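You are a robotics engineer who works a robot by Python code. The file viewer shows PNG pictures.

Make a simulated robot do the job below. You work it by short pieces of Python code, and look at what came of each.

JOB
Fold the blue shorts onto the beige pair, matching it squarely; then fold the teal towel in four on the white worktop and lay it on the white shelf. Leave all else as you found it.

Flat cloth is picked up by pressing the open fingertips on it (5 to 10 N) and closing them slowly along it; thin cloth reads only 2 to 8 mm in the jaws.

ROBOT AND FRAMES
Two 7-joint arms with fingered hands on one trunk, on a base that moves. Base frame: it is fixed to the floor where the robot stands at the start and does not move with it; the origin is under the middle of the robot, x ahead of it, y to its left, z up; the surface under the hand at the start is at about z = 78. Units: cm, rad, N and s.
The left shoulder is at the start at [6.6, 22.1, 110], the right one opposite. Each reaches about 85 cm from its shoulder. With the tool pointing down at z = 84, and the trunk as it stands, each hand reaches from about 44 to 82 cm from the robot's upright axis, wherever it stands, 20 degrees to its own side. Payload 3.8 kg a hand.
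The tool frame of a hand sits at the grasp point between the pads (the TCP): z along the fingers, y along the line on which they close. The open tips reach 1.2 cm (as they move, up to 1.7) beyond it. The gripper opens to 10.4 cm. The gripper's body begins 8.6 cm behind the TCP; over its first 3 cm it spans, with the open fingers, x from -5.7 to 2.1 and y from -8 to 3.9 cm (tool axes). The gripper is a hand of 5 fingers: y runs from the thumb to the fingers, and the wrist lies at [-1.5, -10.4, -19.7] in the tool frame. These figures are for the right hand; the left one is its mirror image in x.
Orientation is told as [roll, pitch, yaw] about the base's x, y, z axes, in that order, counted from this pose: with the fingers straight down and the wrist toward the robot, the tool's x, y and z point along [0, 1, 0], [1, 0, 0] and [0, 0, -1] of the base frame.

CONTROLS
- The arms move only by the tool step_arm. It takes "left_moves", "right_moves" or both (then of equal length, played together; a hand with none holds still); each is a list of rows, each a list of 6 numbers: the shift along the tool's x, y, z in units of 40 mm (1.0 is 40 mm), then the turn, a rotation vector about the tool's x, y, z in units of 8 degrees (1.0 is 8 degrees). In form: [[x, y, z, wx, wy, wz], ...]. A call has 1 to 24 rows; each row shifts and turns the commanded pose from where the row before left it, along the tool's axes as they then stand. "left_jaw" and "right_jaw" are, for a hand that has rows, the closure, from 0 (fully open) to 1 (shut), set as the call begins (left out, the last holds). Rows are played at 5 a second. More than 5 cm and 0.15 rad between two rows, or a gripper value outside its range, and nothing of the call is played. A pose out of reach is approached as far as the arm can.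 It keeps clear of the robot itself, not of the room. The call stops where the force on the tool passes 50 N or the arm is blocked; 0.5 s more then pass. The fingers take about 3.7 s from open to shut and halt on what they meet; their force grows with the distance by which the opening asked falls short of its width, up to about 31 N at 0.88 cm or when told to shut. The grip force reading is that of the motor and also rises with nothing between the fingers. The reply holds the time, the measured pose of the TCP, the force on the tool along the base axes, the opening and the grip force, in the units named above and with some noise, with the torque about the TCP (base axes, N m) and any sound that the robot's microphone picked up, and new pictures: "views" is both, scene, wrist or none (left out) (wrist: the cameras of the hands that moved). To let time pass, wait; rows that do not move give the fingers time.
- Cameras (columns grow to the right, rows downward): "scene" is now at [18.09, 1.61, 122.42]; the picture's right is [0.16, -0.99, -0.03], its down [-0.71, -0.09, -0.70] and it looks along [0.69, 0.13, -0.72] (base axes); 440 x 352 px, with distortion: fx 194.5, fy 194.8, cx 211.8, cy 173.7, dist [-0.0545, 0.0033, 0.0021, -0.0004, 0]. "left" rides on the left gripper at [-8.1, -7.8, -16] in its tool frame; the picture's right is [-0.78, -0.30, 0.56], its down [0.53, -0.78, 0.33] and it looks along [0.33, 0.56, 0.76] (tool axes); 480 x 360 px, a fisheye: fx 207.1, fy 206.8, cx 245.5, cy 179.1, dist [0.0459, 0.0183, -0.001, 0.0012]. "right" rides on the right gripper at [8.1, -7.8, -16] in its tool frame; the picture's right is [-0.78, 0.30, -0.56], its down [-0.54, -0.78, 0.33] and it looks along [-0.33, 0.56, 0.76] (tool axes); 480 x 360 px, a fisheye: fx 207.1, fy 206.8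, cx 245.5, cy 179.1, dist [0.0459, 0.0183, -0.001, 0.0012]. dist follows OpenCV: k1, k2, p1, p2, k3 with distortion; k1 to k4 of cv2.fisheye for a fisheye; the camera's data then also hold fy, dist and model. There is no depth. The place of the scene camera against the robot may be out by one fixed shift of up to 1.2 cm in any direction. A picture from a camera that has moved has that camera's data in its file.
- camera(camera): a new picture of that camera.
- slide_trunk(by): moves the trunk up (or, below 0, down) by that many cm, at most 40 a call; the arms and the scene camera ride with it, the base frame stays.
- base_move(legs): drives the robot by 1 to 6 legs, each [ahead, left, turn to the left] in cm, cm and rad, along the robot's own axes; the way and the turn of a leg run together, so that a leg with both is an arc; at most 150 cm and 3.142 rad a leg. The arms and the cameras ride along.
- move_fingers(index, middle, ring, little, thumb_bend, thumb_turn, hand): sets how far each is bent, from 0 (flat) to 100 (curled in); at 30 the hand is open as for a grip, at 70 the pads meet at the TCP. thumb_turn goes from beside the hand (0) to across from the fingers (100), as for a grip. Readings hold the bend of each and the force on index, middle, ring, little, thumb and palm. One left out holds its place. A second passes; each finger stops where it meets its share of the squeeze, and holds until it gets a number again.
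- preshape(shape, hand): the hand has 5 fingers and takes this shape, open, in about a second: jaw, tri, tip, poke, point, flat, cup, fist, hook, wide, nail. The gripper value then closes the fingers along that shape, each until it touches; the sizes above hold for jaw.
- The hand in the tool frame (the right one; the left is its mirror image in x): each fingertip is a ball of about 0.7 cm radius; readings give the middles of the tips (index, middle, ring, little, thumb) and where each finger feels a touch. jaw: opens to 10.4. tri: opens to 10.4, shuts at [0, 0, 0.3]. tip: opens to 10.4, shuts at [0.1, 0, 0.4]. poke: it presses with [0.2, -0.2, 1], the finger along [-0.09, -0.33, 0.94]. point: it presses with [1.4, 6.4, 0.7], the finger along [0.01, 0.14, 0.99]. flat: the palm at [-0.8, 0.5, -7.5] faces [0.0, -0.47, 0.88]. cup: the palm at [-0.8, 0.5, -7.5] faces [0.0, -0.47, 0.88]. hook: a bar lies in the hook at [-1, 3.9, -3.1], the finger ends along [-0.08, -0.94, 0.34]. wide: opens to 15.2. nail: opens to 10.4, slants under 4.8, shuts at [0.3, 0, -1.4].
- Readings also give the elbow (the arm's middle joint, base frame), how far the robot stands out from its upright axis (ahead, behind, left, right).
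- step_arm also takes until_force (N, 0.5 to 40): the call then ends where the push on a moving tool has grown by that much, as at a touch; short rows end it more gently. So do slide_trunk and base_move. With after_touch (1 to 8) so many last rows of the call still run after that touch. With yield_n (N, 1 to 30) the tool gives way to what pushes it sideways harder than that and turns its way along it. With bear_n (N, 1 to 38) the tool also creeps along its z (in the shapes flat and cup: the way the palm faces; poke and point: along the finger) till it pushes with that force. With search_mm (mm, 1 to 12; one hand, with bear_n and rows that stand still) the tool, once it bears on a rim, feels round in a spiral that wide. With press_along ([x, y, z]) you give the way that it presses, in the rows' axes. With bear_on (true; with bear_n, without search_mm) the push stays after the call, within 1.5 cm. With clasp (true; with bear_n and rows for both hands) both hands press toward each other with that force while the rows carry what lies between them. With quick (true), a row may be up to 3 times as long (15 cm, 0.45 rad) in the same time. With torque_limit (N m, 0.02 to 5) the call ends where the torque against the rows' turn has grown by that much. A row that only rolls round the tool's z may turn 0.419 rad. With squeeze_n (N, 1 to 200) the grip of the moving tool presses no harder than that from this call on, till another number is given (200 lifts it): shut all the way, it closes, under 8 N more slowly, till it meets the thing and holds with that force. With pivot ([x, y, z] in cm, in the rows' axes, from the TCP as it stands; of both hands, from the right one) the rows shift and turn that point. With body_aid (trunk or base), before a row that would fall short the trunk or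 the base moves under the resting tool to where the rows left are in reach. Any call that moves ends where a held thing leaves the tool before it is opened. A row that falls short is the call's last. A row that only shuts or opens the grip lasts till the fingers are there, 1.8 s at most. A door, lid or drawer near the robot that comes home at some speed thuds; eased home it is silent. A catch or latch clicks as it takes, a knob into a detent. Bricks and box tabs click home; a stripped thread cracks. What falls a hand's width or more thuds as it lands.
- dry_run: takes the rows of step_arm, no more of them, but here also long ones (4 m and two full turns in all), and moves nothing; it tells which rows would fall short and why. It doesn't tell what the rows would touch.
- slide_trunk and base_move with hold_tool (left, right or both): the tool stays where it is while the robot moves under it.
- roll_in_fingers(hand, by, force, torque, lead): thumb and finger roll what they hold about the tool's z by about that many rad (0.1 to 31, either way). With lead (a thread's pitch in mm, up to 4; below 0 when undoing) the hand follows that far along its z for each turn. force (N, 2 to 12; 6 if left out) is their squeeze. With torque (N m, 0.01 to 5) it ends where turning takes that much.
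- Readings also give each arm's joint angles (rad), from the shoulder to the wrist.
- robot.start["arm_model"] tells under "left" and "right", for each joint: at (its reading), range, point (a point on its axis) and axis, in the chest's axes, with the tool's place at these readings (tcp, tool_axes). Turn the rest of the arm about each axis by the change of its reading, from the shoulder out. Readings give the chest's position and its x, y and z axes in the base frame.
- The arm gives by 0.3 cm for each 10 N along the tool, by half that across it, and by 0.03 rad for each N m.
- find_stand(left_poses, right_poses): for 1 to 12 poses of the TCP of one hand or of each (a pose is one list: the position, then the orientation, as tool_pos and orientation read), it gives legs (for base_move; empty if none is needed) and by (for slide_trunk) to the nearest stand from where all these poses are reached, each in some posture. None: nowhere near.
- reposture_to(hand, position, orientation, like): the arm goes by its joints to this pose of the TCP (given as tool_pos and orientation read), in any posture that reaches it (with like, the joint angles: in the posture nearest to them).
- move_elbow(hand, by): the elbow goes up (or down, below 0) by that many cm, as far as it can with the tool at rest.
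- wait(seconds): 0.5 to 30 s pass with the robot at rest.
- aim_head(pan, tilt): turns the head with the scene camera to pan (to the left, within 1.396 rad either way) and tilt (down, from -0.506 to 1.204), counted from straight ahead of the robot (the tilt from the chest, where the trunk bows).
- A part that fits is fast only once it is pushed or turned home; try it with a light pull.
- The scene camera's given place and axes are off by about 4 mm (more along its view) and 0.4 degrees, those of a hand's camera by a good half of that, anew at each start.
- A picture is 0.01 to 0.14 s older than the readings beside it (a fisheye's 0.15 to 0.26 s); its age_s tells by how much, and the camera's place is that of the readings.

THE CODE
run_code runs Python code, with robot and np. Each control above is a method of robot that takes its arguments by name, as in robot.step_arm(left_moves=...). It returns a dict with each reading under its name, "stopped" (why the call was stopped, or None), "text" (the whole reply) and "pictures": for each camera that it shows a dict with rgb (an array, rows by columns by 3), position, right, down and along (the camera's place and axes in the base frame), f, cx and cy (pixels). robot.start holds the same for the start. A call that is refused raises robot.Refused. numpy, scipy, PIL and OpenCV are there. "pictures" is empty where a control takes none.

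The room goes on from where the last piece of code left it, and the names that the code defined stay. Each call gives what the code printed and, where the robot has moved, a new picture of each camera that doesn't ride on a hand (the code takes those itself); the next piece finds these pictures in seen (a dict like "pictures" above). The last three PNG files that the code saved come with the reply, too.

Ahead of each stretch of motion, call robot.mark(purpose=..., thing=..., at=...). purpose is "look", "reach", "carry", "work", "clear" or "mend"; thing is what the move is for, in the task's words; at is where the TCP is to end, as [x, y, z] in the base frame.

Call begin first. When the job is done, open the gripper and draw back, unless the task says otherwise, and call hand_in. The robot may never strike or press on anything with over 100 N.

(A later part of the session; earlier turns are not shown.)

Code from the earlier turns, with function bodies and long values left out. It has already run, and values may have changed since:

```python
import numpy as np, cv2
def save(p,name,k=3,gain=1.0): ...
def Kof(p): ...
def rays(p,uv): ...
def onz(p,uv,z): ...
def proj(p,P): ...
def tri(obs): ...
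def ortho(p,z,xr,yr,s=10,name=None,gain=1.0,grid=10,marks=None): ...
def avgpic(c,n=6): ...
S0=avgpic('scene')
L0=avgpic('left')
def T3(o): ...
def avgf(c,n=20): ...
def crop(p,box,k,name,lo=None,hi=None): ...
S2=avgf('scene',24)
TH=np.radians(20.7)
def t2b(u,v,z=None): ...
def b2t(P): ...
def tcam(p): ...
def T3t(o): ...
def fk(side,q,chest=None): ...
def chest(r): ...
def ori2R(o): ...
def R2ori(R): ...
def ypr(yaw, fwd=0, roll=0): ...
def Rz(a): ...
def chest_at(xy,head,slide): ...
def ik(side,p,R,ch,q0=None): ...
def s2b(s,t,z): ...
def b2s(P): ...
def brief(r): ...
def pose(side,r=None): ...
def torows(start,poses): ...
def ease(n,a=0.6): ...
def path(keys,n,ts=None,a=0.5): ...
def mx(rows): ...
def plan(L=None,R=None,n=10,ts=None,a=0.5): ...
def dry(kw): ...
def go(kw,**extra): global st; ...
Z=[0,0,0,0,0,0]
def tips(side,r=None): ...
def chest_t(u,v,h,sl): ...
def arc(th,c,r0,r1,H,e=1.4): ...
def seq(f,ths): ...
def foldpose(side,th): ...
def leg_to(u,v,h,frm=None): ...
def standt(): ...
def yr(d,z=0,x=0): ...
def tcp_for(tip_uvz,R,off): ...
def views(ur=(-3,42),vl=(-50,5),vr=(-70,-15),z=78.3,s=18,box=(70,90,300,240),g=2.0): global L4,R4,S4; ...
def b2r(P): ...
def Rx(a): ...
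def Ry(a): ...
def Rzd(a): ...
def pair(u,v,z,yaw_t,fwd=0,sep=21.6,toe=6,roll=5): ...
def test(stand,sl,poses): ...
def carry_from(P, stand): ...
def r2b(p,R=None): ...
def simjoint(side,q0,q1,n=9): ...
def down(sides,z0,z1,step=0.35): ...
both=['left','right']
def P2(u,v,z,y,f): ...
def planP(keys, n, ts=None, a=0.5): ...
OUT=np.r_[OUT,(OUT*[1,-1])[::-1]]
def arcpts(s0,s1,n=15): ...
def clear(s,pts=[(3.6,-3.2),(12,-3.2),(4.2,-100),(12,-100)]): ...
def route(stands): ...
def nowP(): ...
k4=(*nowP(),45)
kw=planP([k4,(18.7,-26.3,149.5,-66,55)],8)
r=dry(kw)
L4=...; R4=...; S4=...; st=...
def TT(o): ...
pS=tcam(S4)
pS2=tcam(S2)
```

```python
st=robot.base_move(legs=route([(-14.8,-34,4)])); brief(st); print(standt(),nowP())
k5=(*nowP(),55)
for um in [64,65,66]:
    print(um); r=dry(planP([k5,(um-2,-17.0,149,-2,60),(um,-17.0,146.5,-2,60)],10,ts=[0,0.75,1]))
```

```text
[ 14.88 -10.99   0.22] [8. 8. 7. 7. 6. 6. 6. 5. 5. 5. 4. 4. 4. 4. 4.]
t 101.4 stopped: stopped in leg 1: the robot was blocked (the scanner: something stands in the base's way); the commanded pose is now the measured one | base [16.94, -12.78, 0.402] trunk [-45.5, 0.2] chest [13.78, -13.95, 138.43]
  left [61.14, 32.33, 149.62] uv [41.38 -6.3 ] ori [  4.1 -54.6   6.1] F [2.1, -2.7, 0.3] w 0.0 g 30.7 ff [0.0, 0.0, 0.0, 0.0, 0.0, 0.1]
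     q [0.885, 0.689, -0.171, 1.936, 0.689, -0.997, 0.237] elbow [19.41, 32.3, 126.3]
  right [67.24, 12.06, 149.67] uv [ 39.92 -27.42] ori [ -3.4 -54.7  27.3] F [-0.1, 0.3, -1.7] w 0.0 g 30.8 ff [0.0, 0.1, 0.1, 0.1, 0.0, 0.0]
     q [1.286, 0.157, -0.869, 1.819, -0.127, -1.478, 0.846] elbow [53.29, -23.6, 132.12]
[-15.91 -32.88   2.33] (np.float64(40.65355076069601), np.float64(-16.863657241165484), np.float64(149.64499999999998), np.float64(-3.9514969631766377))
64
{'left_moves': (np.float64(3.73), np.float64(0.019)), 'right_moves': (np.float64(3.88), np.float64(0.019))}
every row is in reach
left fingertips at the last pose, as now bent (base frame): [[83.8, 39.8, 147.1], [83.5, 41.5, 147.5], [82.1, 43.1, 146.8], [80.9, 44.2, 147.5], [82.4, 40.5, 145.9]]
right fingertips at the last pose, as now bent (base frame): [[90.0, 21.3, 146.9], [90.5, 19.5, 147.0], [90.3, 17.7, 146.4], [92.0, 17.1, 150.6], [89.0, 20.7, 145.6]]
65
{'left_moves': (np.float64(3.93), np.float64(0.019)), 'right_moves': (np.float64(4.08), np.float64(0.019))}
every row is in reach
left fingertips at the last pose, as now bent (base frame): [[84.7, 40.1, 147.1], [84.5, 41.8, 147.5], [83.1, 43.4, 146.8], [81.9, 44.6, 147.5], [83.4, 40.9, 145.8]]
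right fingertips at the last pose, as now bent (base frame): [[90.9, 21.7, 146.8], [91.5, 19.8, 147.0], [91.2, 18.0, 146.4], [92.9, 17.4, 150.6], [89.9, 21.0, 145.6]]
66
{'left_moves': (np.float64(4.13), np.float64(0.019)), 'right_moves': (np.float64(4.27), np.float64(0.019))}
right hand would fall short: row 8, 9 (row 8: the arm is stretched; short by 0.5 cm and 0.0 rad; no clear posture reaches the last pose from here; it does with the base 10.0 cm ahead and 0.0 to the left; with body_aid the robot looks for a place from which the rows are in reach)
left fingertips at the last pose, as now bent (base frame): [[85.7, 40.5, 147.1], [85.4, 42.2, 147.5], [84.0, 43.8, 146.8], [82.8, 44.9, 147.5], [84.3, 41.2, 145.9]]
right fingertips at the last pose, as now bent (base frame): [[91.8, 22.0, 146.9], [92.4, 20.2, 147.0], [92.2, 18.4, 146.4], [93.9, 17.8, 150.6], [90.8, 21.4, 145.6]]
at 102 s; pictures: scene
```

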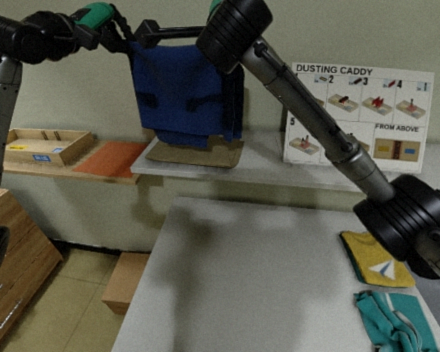

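```python
k6=(64.3,-17.0,146.5,-2,58)
kw=planP([k5,(61,-17.0,149,-2,58),k6],13,ts=[0,0.7,1],a=0.8)
for s in both: kw[s+'_moves']+= [Z,Z]
go(kw)
def look3(box=None,g=1.8):
    global L4,R4,S4
    L4=avgf('left',3);R4=avgf('right',3);S4=avgf('scene',5)
    save(L4,'c1.png',2,g);save(R4,'c2.png',2,g)
    if box is None: save(S4,'c3.png',3,g)
    else: crop(S4,box,int(1300/(box[2]-box[0])),'c3.png',0,260/g)
look3((110,30,280,185))
```

```text
t 105.3 stopped: None | base [16.94, -12.78, 0.402] trunk [-45.5, 0.2] chest [13.81, -13.95, 138.44]
  left [82.9, 40.38, 146.61] uv [64.58 -6.47] ori [  4.6 -57.6   7.3] F [2.0, -2.9, 0.3] w 0.0 g 31.0 ff [0.1, 0.1, 0.0, 0.0, 0.1, 0.1]
     q [1.428, 0.271, -0.454, 0.653, 0.995, -0.386, -0.454] elbow [32.29, 25.22, 137.0]
  right [89.76, 20.35, 146.49] uv [ 63.92 -27.63] ori [ -4.2 -57.4  29.5] F [-0.3, 0.2, -1.4] w 0.0 g 31.0 ff [0.0, 0.1, 0.0, 0.0, 0.0, 0.1]
     q [1.642, -0.133, -1.157, 0.45, -0.077, -0.524, 1.19] elbow [49.68, -15.5, 141.7]
at 106 s; pictures: scene, c1.png, c2.png, c3.png
```

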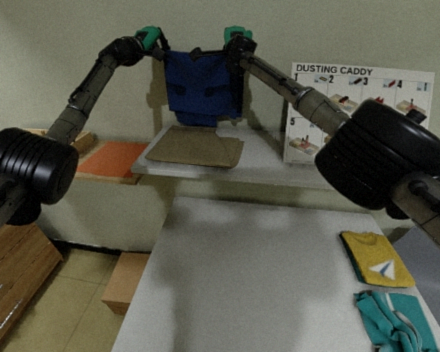

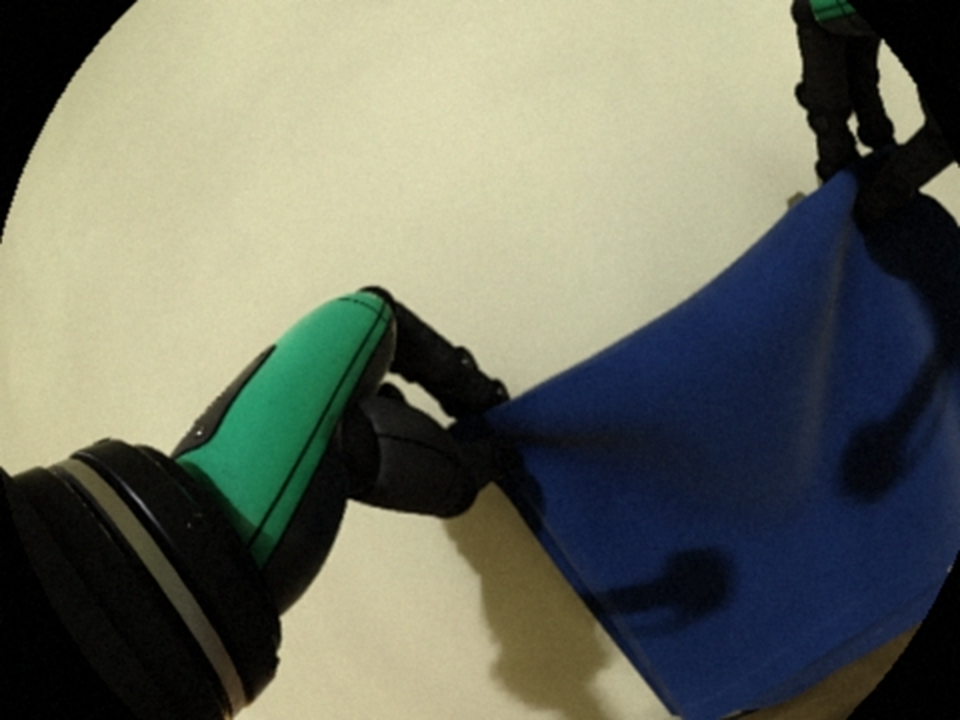

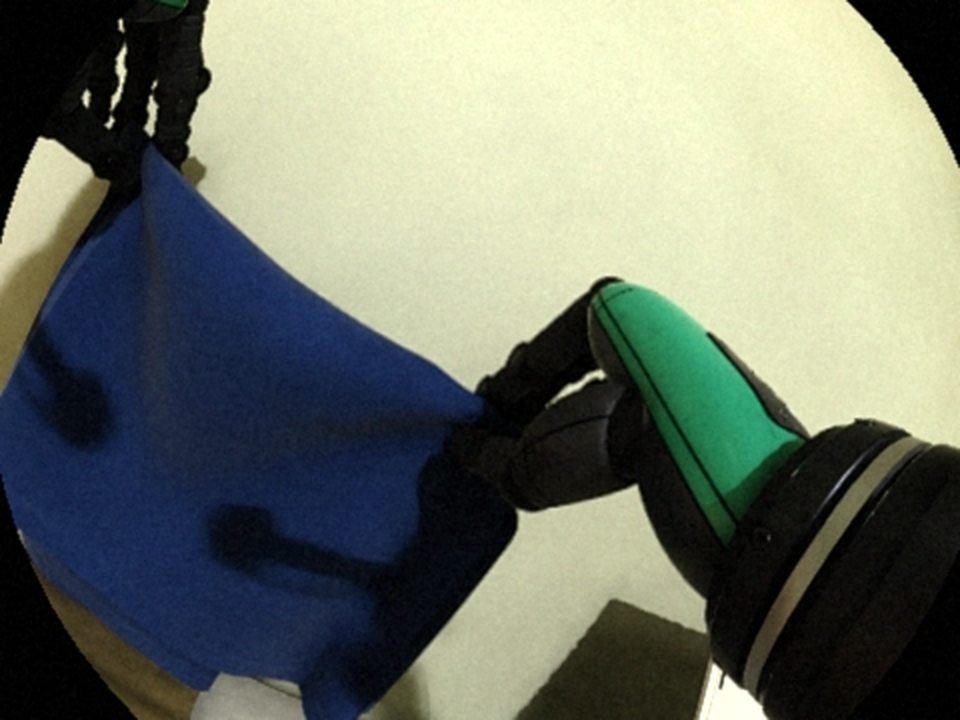

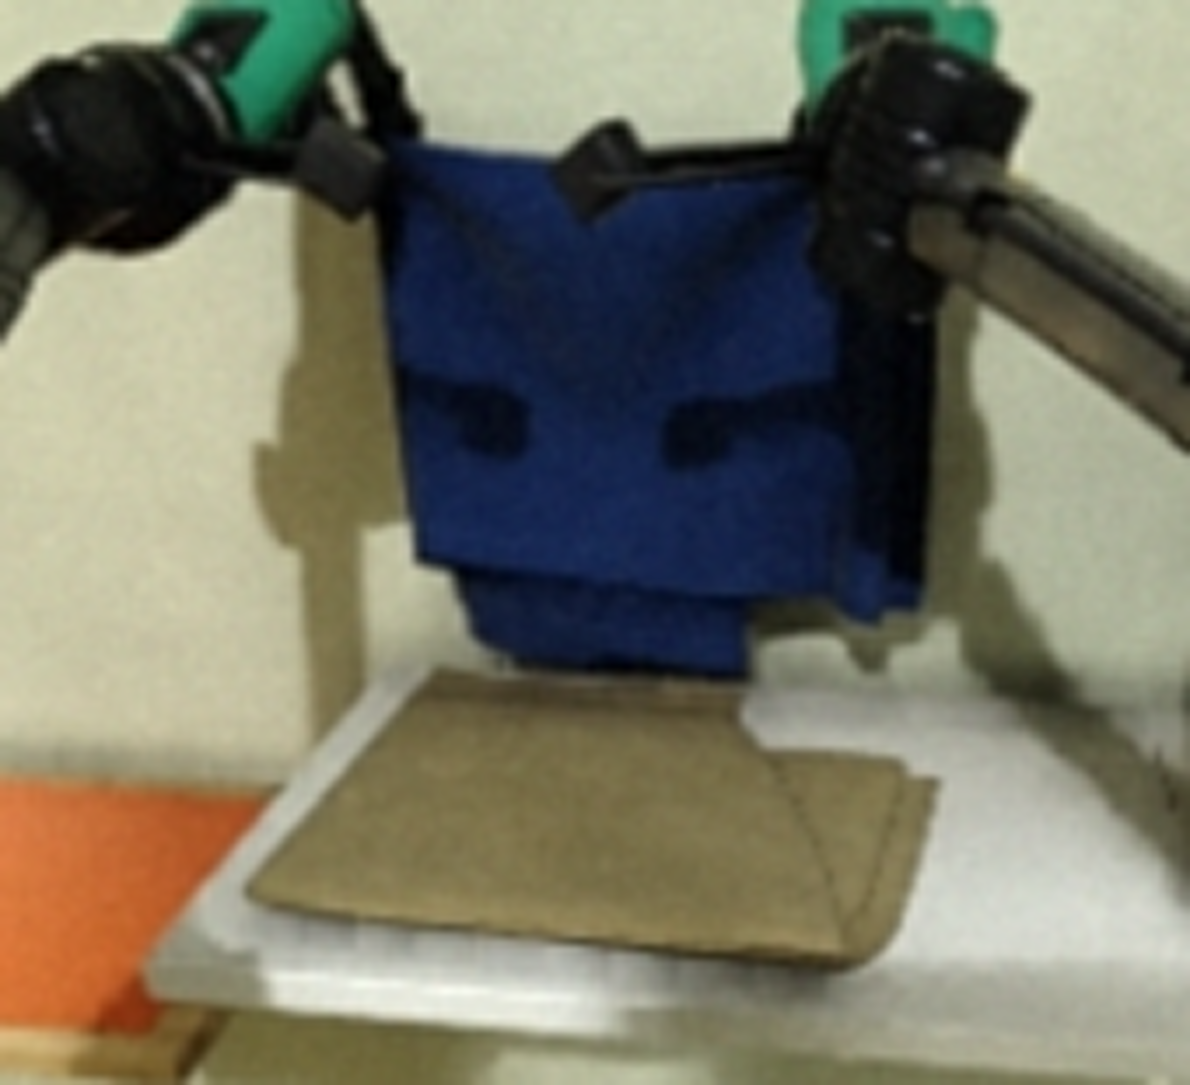

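```python
SB=avgf('scene',12)
k7=(59.3,-16.9,138.0,-2,55)
go(planP([k6,(64.0,-17,144.5,-2,58),k7],7,ts=[0,0.25,1],a=0.4))
look3((110,30,280,185))
```

```text
t 108.5 stopped: None | base [16.94, -12.78, 0.402] trunk [-45.5, 0.2] chest [13.81, -13.94, 138.53]
  left [78.2, 38.8, 138.02] uv [59.63 -6.28] ori [  3.2 -54.4   8.7] F [1.8, -2.7, 0.9] w 0.0 g 31.4 ff [0.1, 0.0, 0.0, 0.0, 0.0, 0.1]
     q [1.04, 0.393, -0.36, 1.161, 0.681, -0.49, -0.112] elbow [27.6, 27.19, 127.1]
  right [85.1, 18.77, 137.96] uv [ 59.   -27.46] ori [ -4.1 -54.6  29.7] F [0.1, 0.6, -1.1] w 0.0 g 31.0 ff [0.0, 0.1, 0.1, 0.0, 0.0, 0.1]
     q [1.487, 0.154, -1.342, 1.049, -0.087, -0.82, 1.361] elbow [53.7, -22.69, 136.8]
at 109 s; pictures: scene, c1.png, c2.png, c3.png
```

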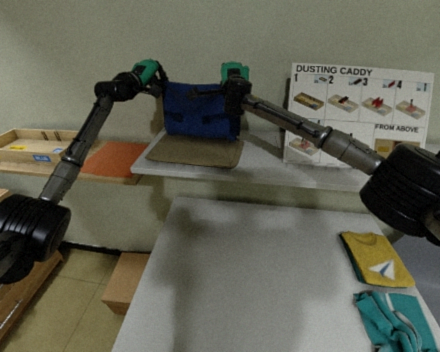

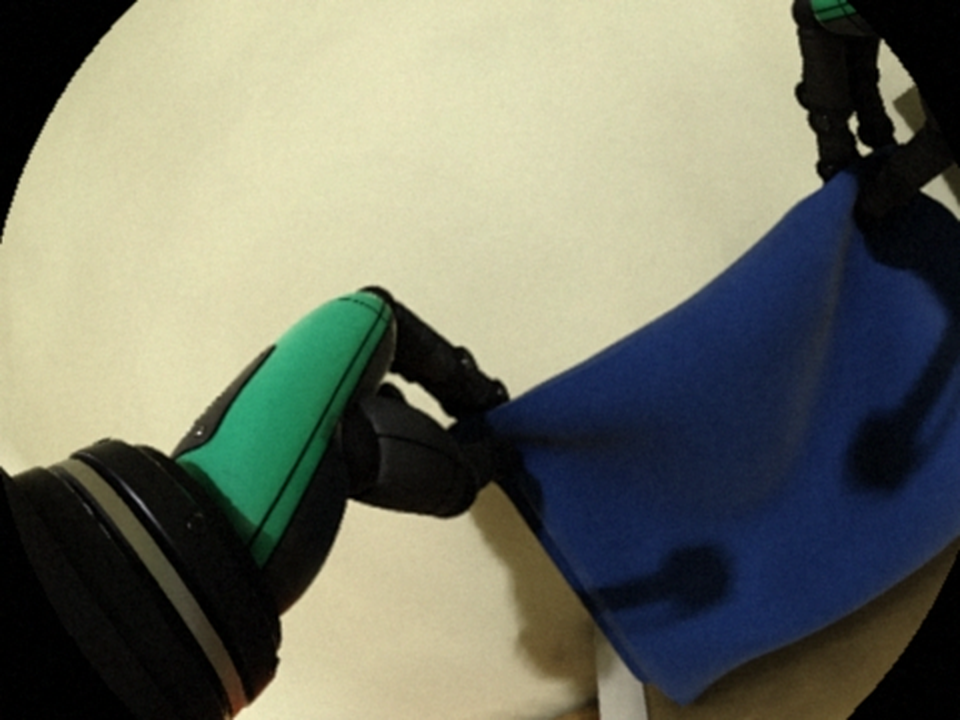

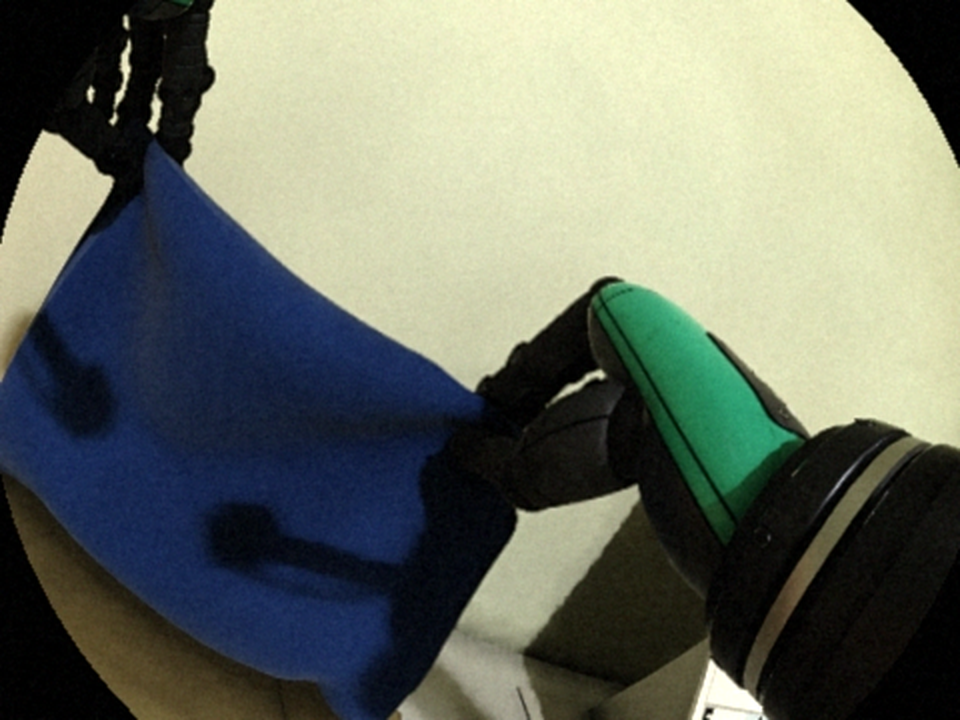

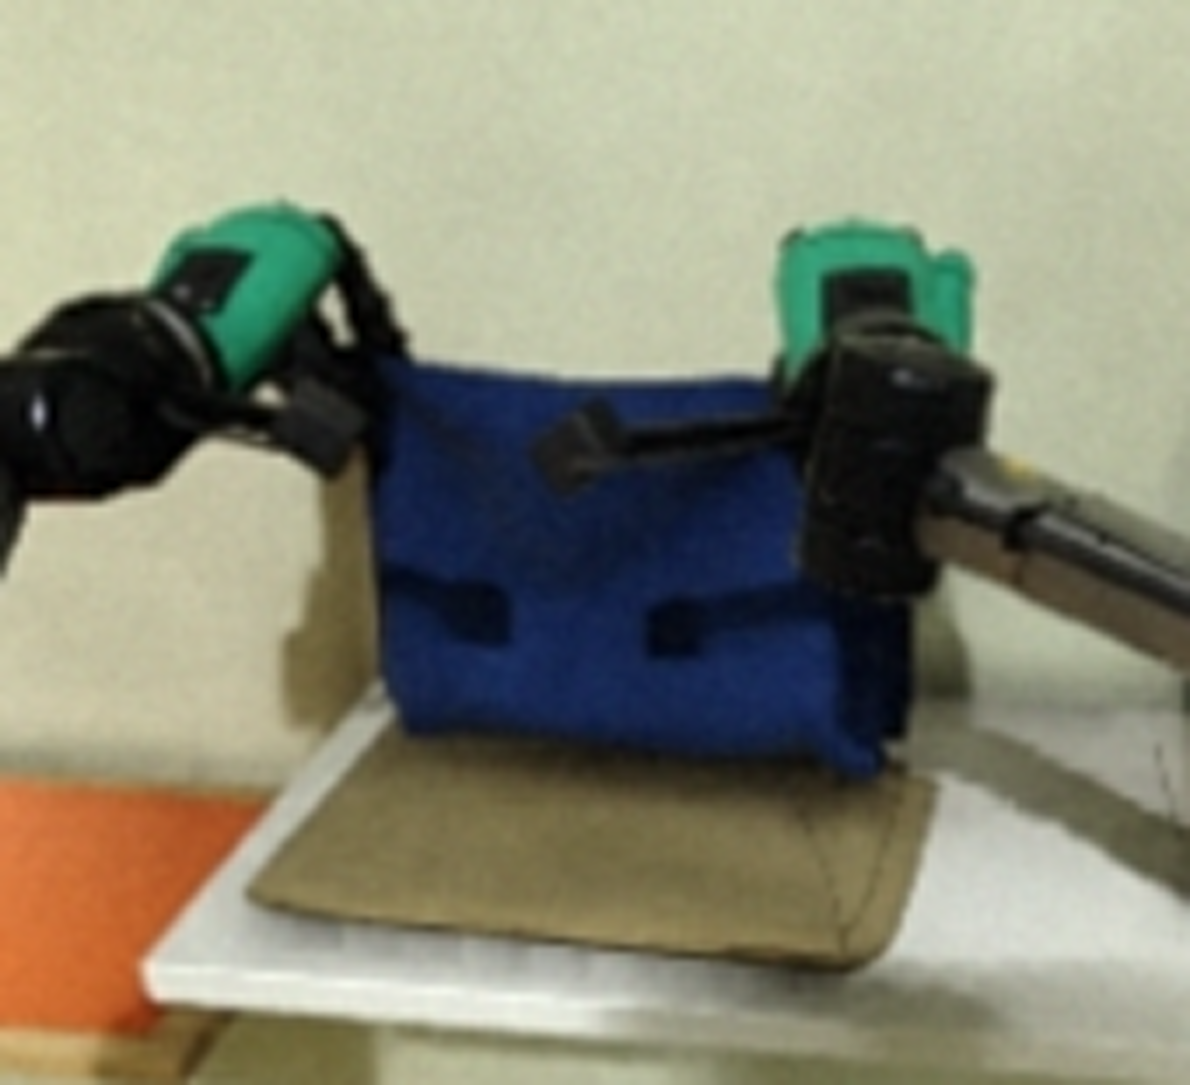

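```python
k8=(49.0,-16.6,129.8,-2,48)
go(planP([k7,(54.5,-16.8,135.0,-2,52),k8],7,ts=[0,0.45,1],a=0.4))
look3((110,60,280,190))
```

```text
t 111.4 stopped: None | base [16.94, -12.78, 0.402] trunk [-45.5, 0.2] chest [13.77, -13.96, 138.39]
  left [68.57, 35.47, 129.74] uv [49.44 -5.99] ori [  1.8 -47.9   9.6] F [1.6, -2.1, 1.4] w 0.0 g 31.2 ff [0.1, 0.0, 0.0, 0.1, 0.0, 0.0]
     q [0.614, 0.534, -0.222, 1.684, 0.555, -0.672, 0.091] elbow [18.71, 27.8, 119.3]
  right [75.27, 15.33, 129.9] uv [ 48.59 -27.2 ] ori [ -1.6 -47.9  27.8] F [0.0, 0.7, -0.5] w 0.0 g 31.2 ff [0.0, 0.1, 0.0, 0.0, 0.0, 0.0]
     q [1.349, 0.349, -1.389, 1.573, -0.066, -1.152, 1.4] elbow [54.6, -28.4, 132.71]
at 112 s; pictures: scene, c1.png, c2.png, c3.png
```

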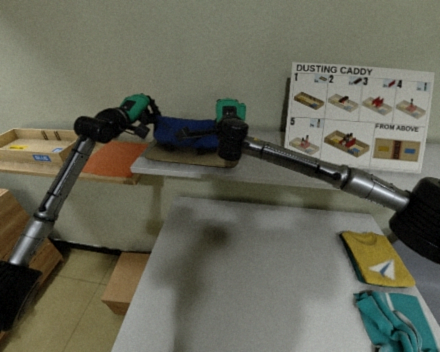

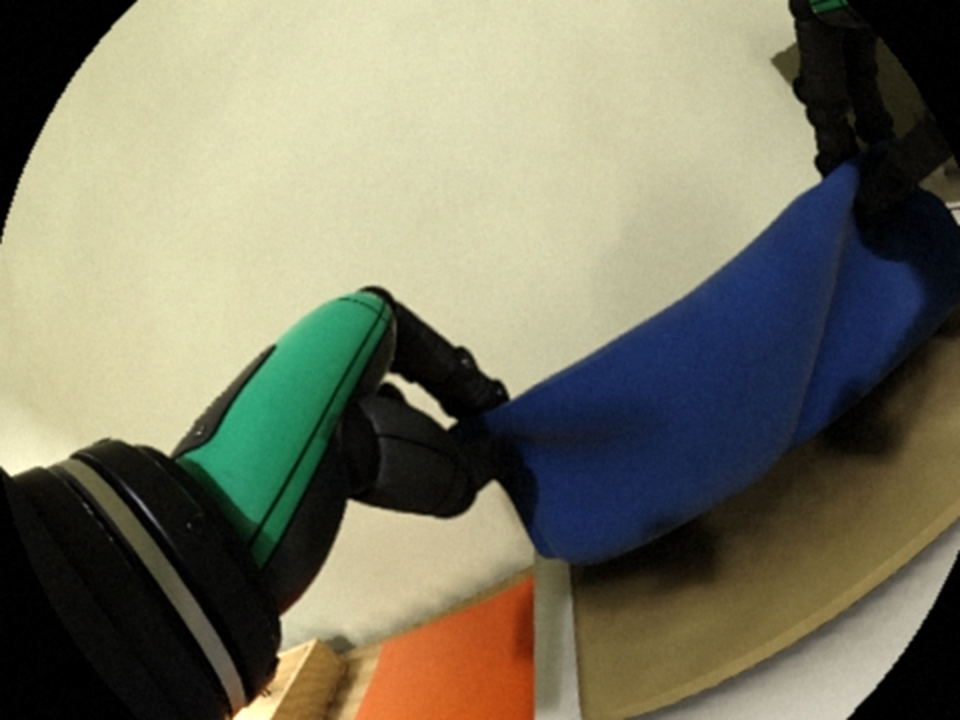

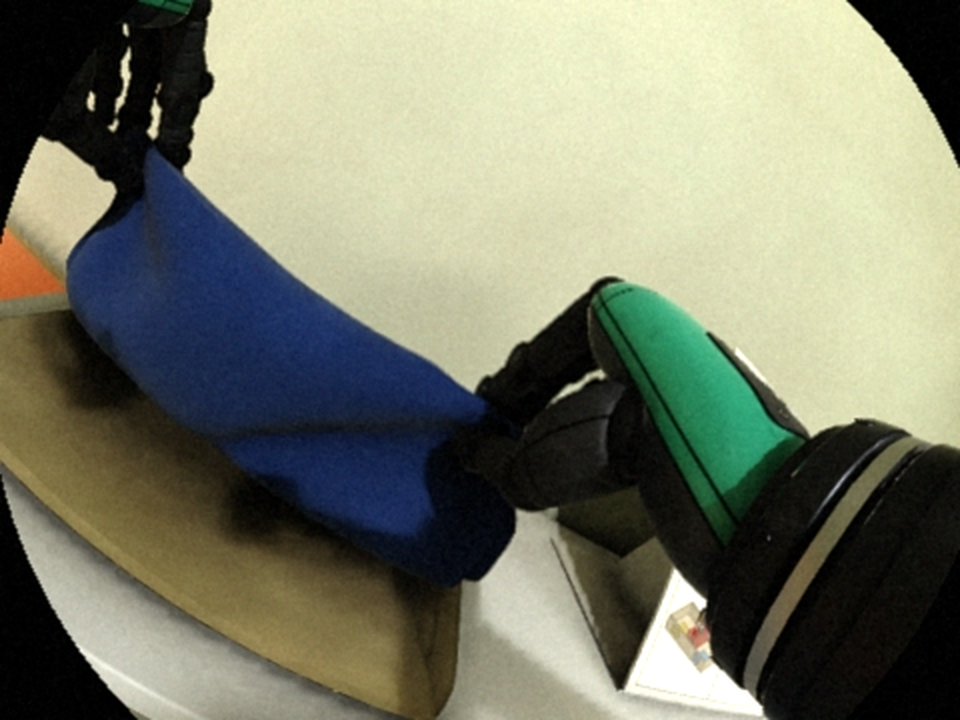

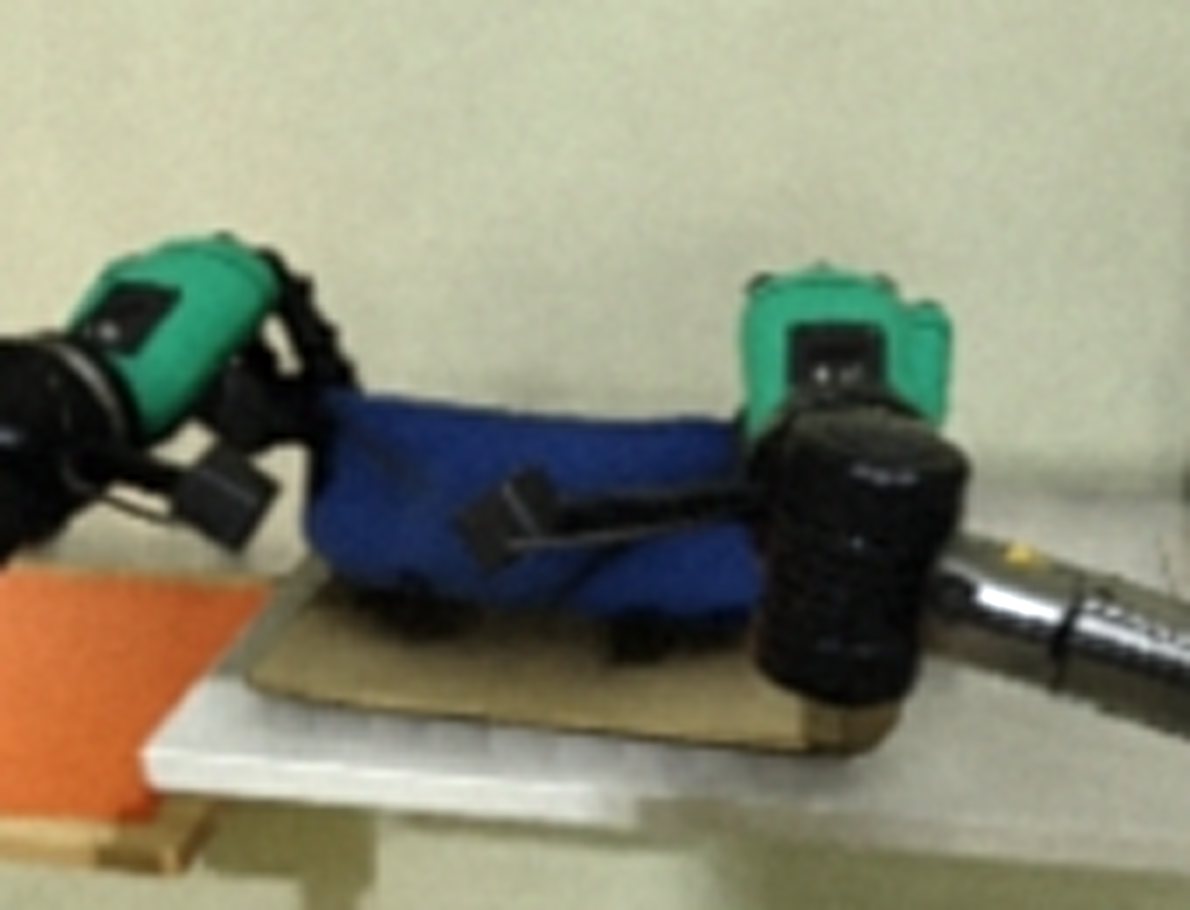

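```python
k9=(43.0,-16.4,123.4,-2,42)
go(planP([k8,(45.3,-16.5,126.4,-2,45),k9],6,ts=[0,0.5,1],a=0.5))
look3((110,80,280,200))
ortho(tcam(S4),121.5,(30,75),(-40,5),24,'c3.png',1.9,grid=5)
print(b2t(tips('left')),b2t(tips('right')))
```

```text
t 113.2 stopped: None | base [16.94, -12.78, 0.402] trunk [-45.5, 0.2] chest [13.73, -13.96, 138.41]
  left [62.74, 33.5, 123.44] uv [43.29 -5.78] ori [  0.5 -41.5  10.5] F [1.5, -1.9, 1.2] w 0.0 g 30.8 ff [0.1, 0.1, 0.1, 0.0, 0.1, 0.1]
     q [0.361, 0.602, -0.145, 1.894, 0.536, -0.74, 0.162] elbow [12.71, 27.2, 116.7]
  right [69.54, 13.44, 123.49] uv [ 42.56 -26.94] ori [ -0.4 -41.7  26.7] F [0.0, 0.7, 1.2] w 0.0 g 31.2 ff [0.1, 0.0, 0.1, 0.0, 0.0, 0.0]
     q [1.251, 0.394, -1.433, 1.758, -0.063, -1.299, 1.442] elbow [54.1, -30.0, 130.0]
[[ 44.28  -6.64 123.61]
 [ 44.69  -5.04 123.95]
 [ 43.8   -3.01 123.49]
 [ 43.41  -1.6  124.51]
 [ 42.93  -5.45 122.88]] [[ 43.48 -26.15 123.61]
 [ 43.4  -28.05 123.78]
 [ 42.41 -29.67 123.42]
 [ 45.04 -30.91 126.91]
 [ 41.97 -26.38 122.77]]
at 114 s; pictures: scene, c1.png, c2.png, c3.png
```

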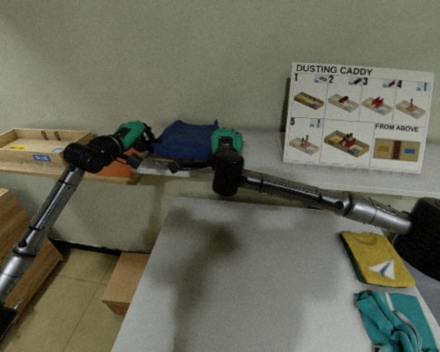

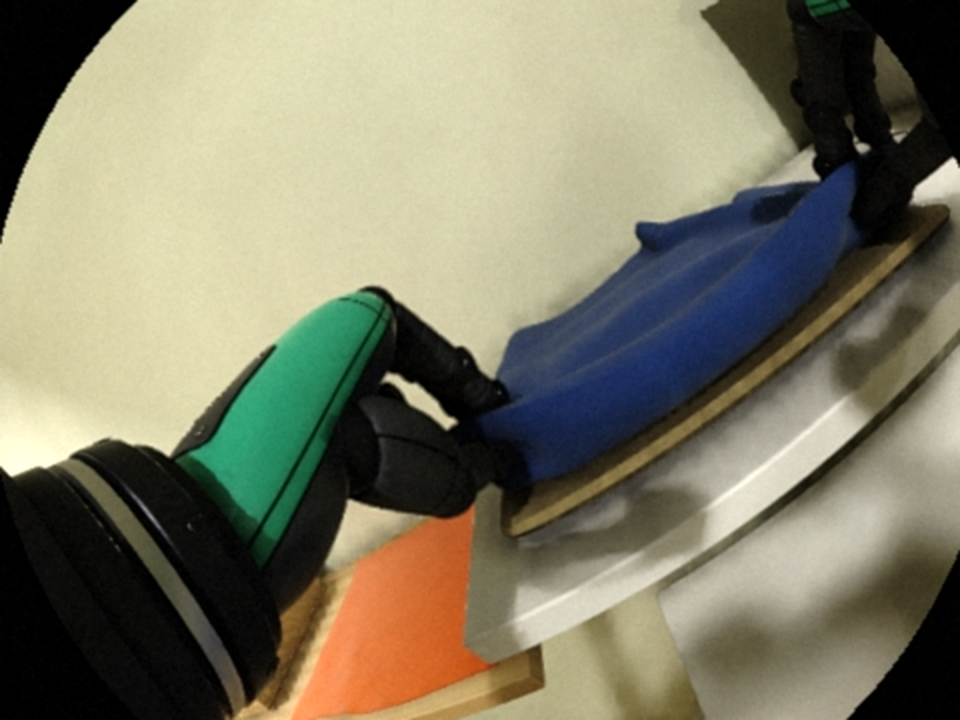

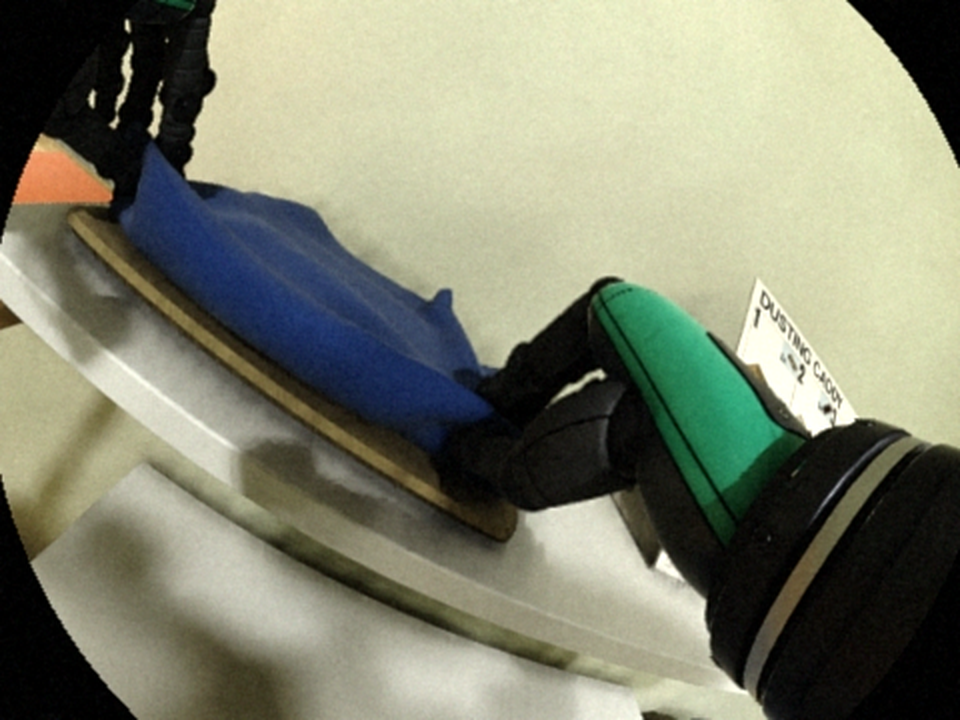

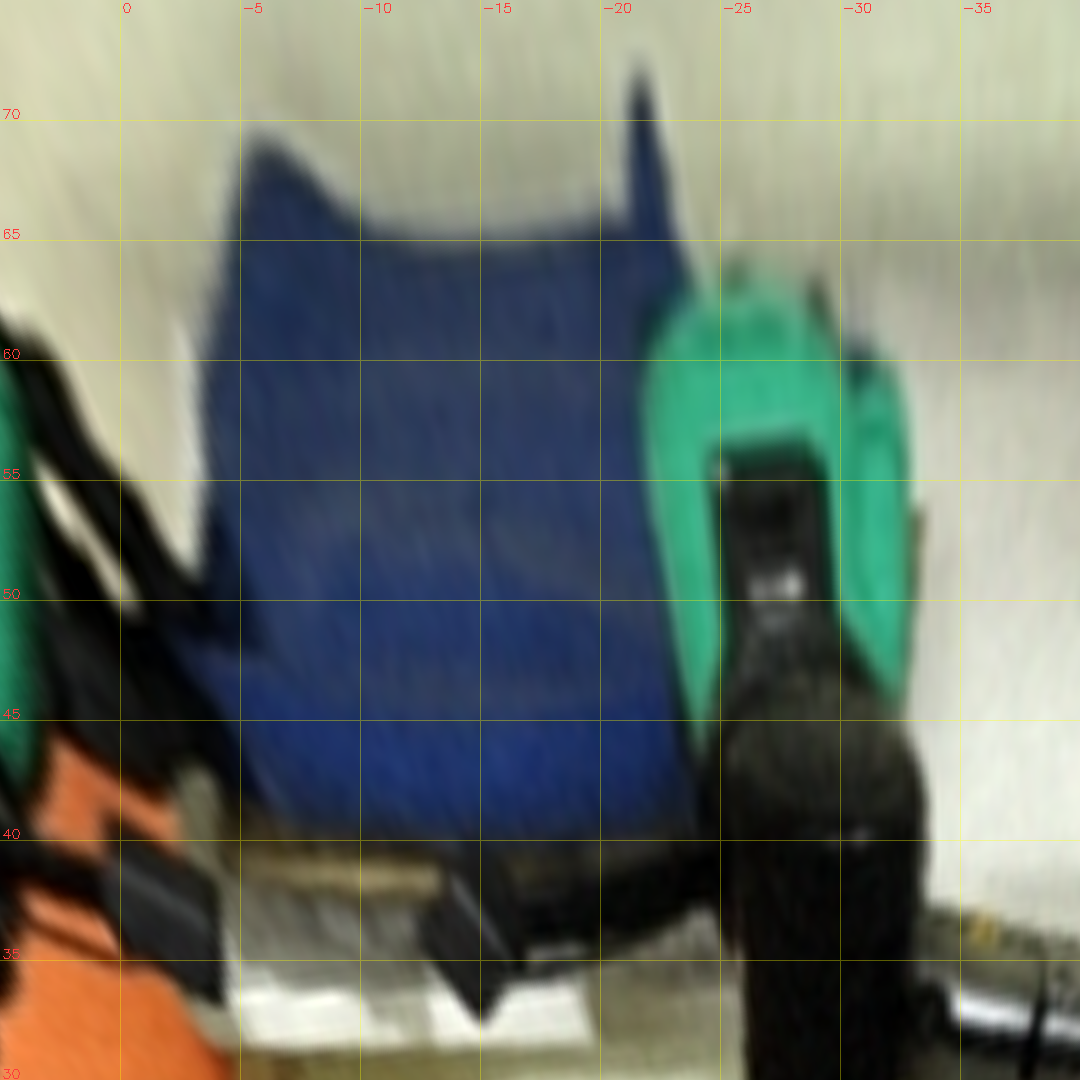

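```python
robot.mark(purpose='clear',thing='blue shorts',at=list(P2(33,-16,125,-2,50)['left'][0]))
kw=planP([k9,(43.0,-16.4,123.7,-2,48),(42.6,-16.4,123.9,-2,52)],7,a=0.0)
go(kw,left_jaw=0.6,right_jaw=0.6)
go(planP([(42.6,-16.4,123.9,-2,52),(37,-16.2,124.6,-2,50),(32,-16,127,-2,35)],8,a=0.6))
look3((110,80,280,200))
```

```text
t 115.6 stopped: None | base [16.94, -12.78, 0.402] trunk [-45.5, 0.2] chest [13.76, -13.97, 138.42]
  left [62.49, 33.35, 123.8] uv [43.01 -5.83] ori [  2.6 -51.5   9. ] F [1.8, -2.4, 1.1] w 4.15 g 0.0 ff [0.0, 0.0, 0.1, 0.1, 0.0, 0.0]
     q [0.246, 0.564, -0.101, 1.918, 0.473, -0.506, 0.133] elbow [10.8, 25.48, 115.11]
  right [69.26, 13.22, 123.84] uv [ 42.22 -27.05] ori [ -2.4 -51.4  28.3] F [0.1, 0.0, -0.2] w 4.27 g 0.0 ff [0.0, 0.1, 0.0, 0.0, 0.0, 0.0]
     q [1.23, 0.408, -1.51, 1.78, -0.295, -1.309, 1.548] elbow [53.9, -30.5, 129.3]
t 117.7 stopped: None | base [16.94, -12.78, 0.402] trunk [-45.5, 0.2] chest [13.76, -13.96, 138.39]
  left [52.39, 30.02, 127.02] uv [32.38 -5.37] ori [ -0.9 -35.2  11.7] F [1.0, -1.6, 0.7] w 4.15 g 0.0 ff [0.0, 0.0, 0.0, 0.1, 0.0, 0.0]
     q [0.129, 0.752, 0.101, 2.293, 0.658, -1.031, 0.302] elbow [5.9, 28.59, 117.82]
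  right [59.13, 9.95, 126.94] uv [ 31.59 -26.53] ori [  0.7 -34.9  26. ] F [0.4, 0.1, -0.1] w 4.27 g 0.0 ff [0.1, 0.0, 0.0, 0.0, 0.0, 0.0]
     q [1.246, 0.398, -1.337, 2.1, 0.094, -1.655, 1.361] elbow [54.21, -30.1, 130.1]
at 118 s; pictures: scene, c1.png, c2.png, c3.png
```

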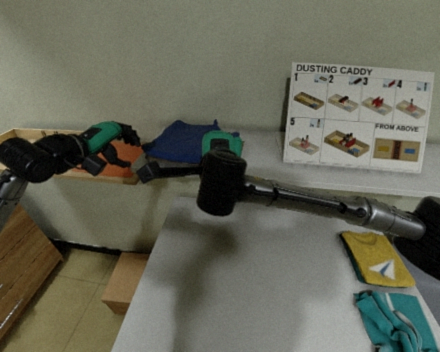

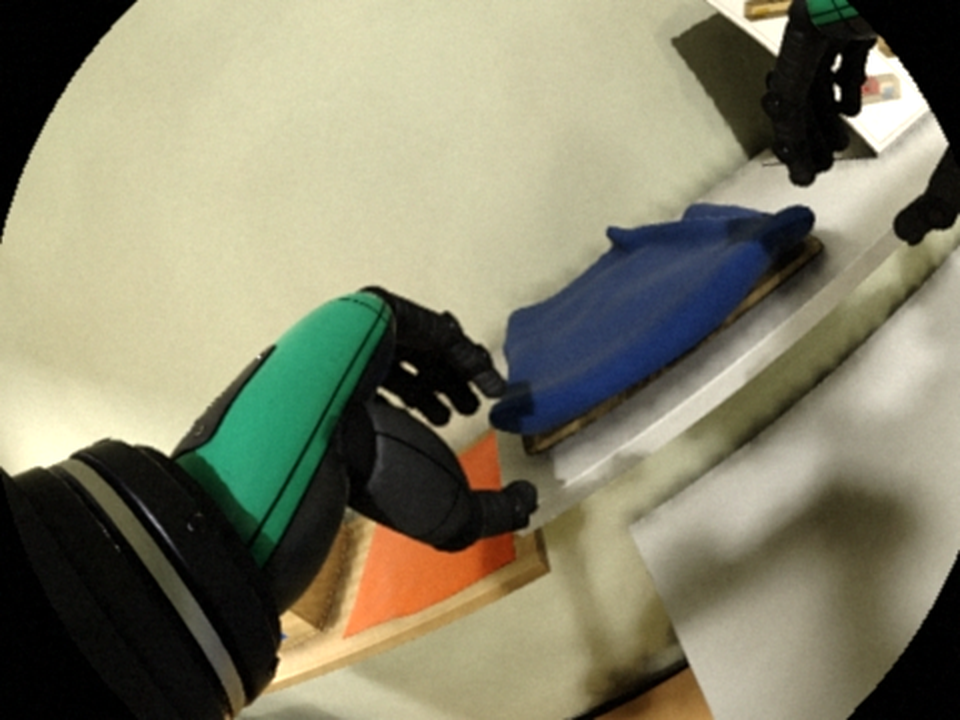

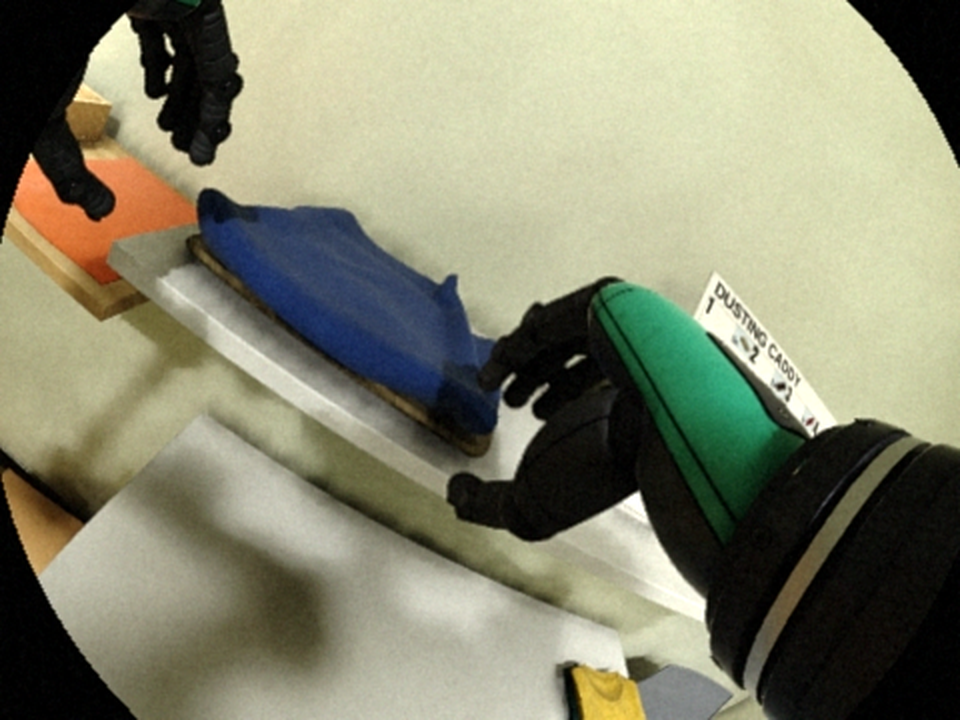

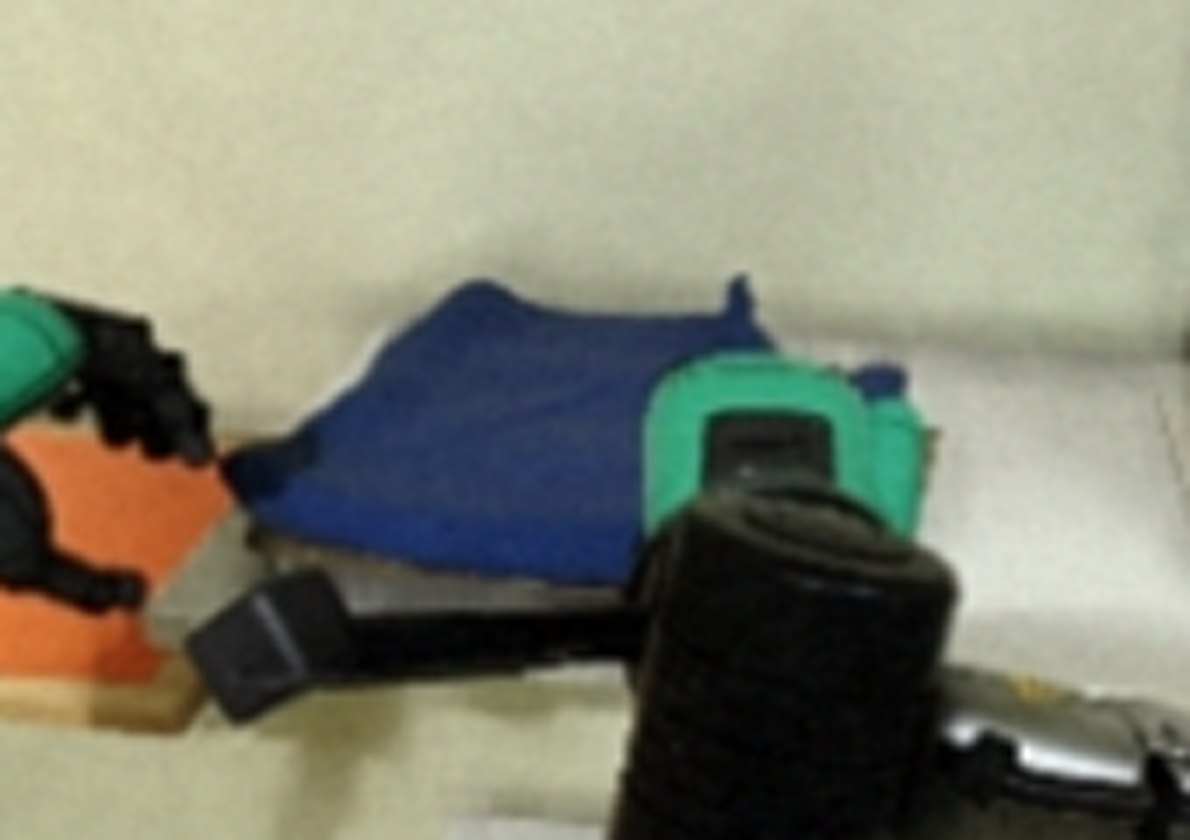

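```python
def cs(u,v,box=(110,80),k=7): return ((u+0.5)/k-0.5+box[0],(v+0.5)/k-0.5+box[1])
print('front left top',TT([(L4,(494,410),2),(R4,(207,190),2),(S4,cs(222,460),1)]))
print('front right top',TT([(L4,(808,208),2),(R4,(496,392),2)]))
print('spike',TT([(L4,(610,228),2),(R4,(455,275),2),(S4,cs(742,272),1)]))
print('waist left',TT([(L4,(512,312),2),(R4,(345,211),2),(S4,cs(482,280),1)]))
print('beige FL',TT([(L4,(528,449),2),(R4,(190,240),2)]),'beige FR',TT([(L4,(820,248),2),(R4,(482,452),2)]))
crop(L4,(230,85,430,240),6,'c1.png',0,140);crop(R4,(80,80,280,240),6,'c2.png',0,140)
```

```text
front left top (array([ 40.46,  -3.76, 124.79]), [0.17, 0.51, 0.43])
front right top (array([ 35.67, -26.69, 126.25]), [1.15, 1.15])
spike (array([ 63.82, -22.54, 124.75]), [0.58, 0.51, 0.15])
waist left (array([ 66.14,  -6.93, 122.74]), [0.2, 0.28, 0.1])
beige FL (array([ 42.72,  -3.14, 119.61]), [0.36, 0.36]) beige FR (array([ 42.27, -31.57, 118.92]), [0.82, 0.82])
at 118 s; pictures: c1.png, c2.png
```

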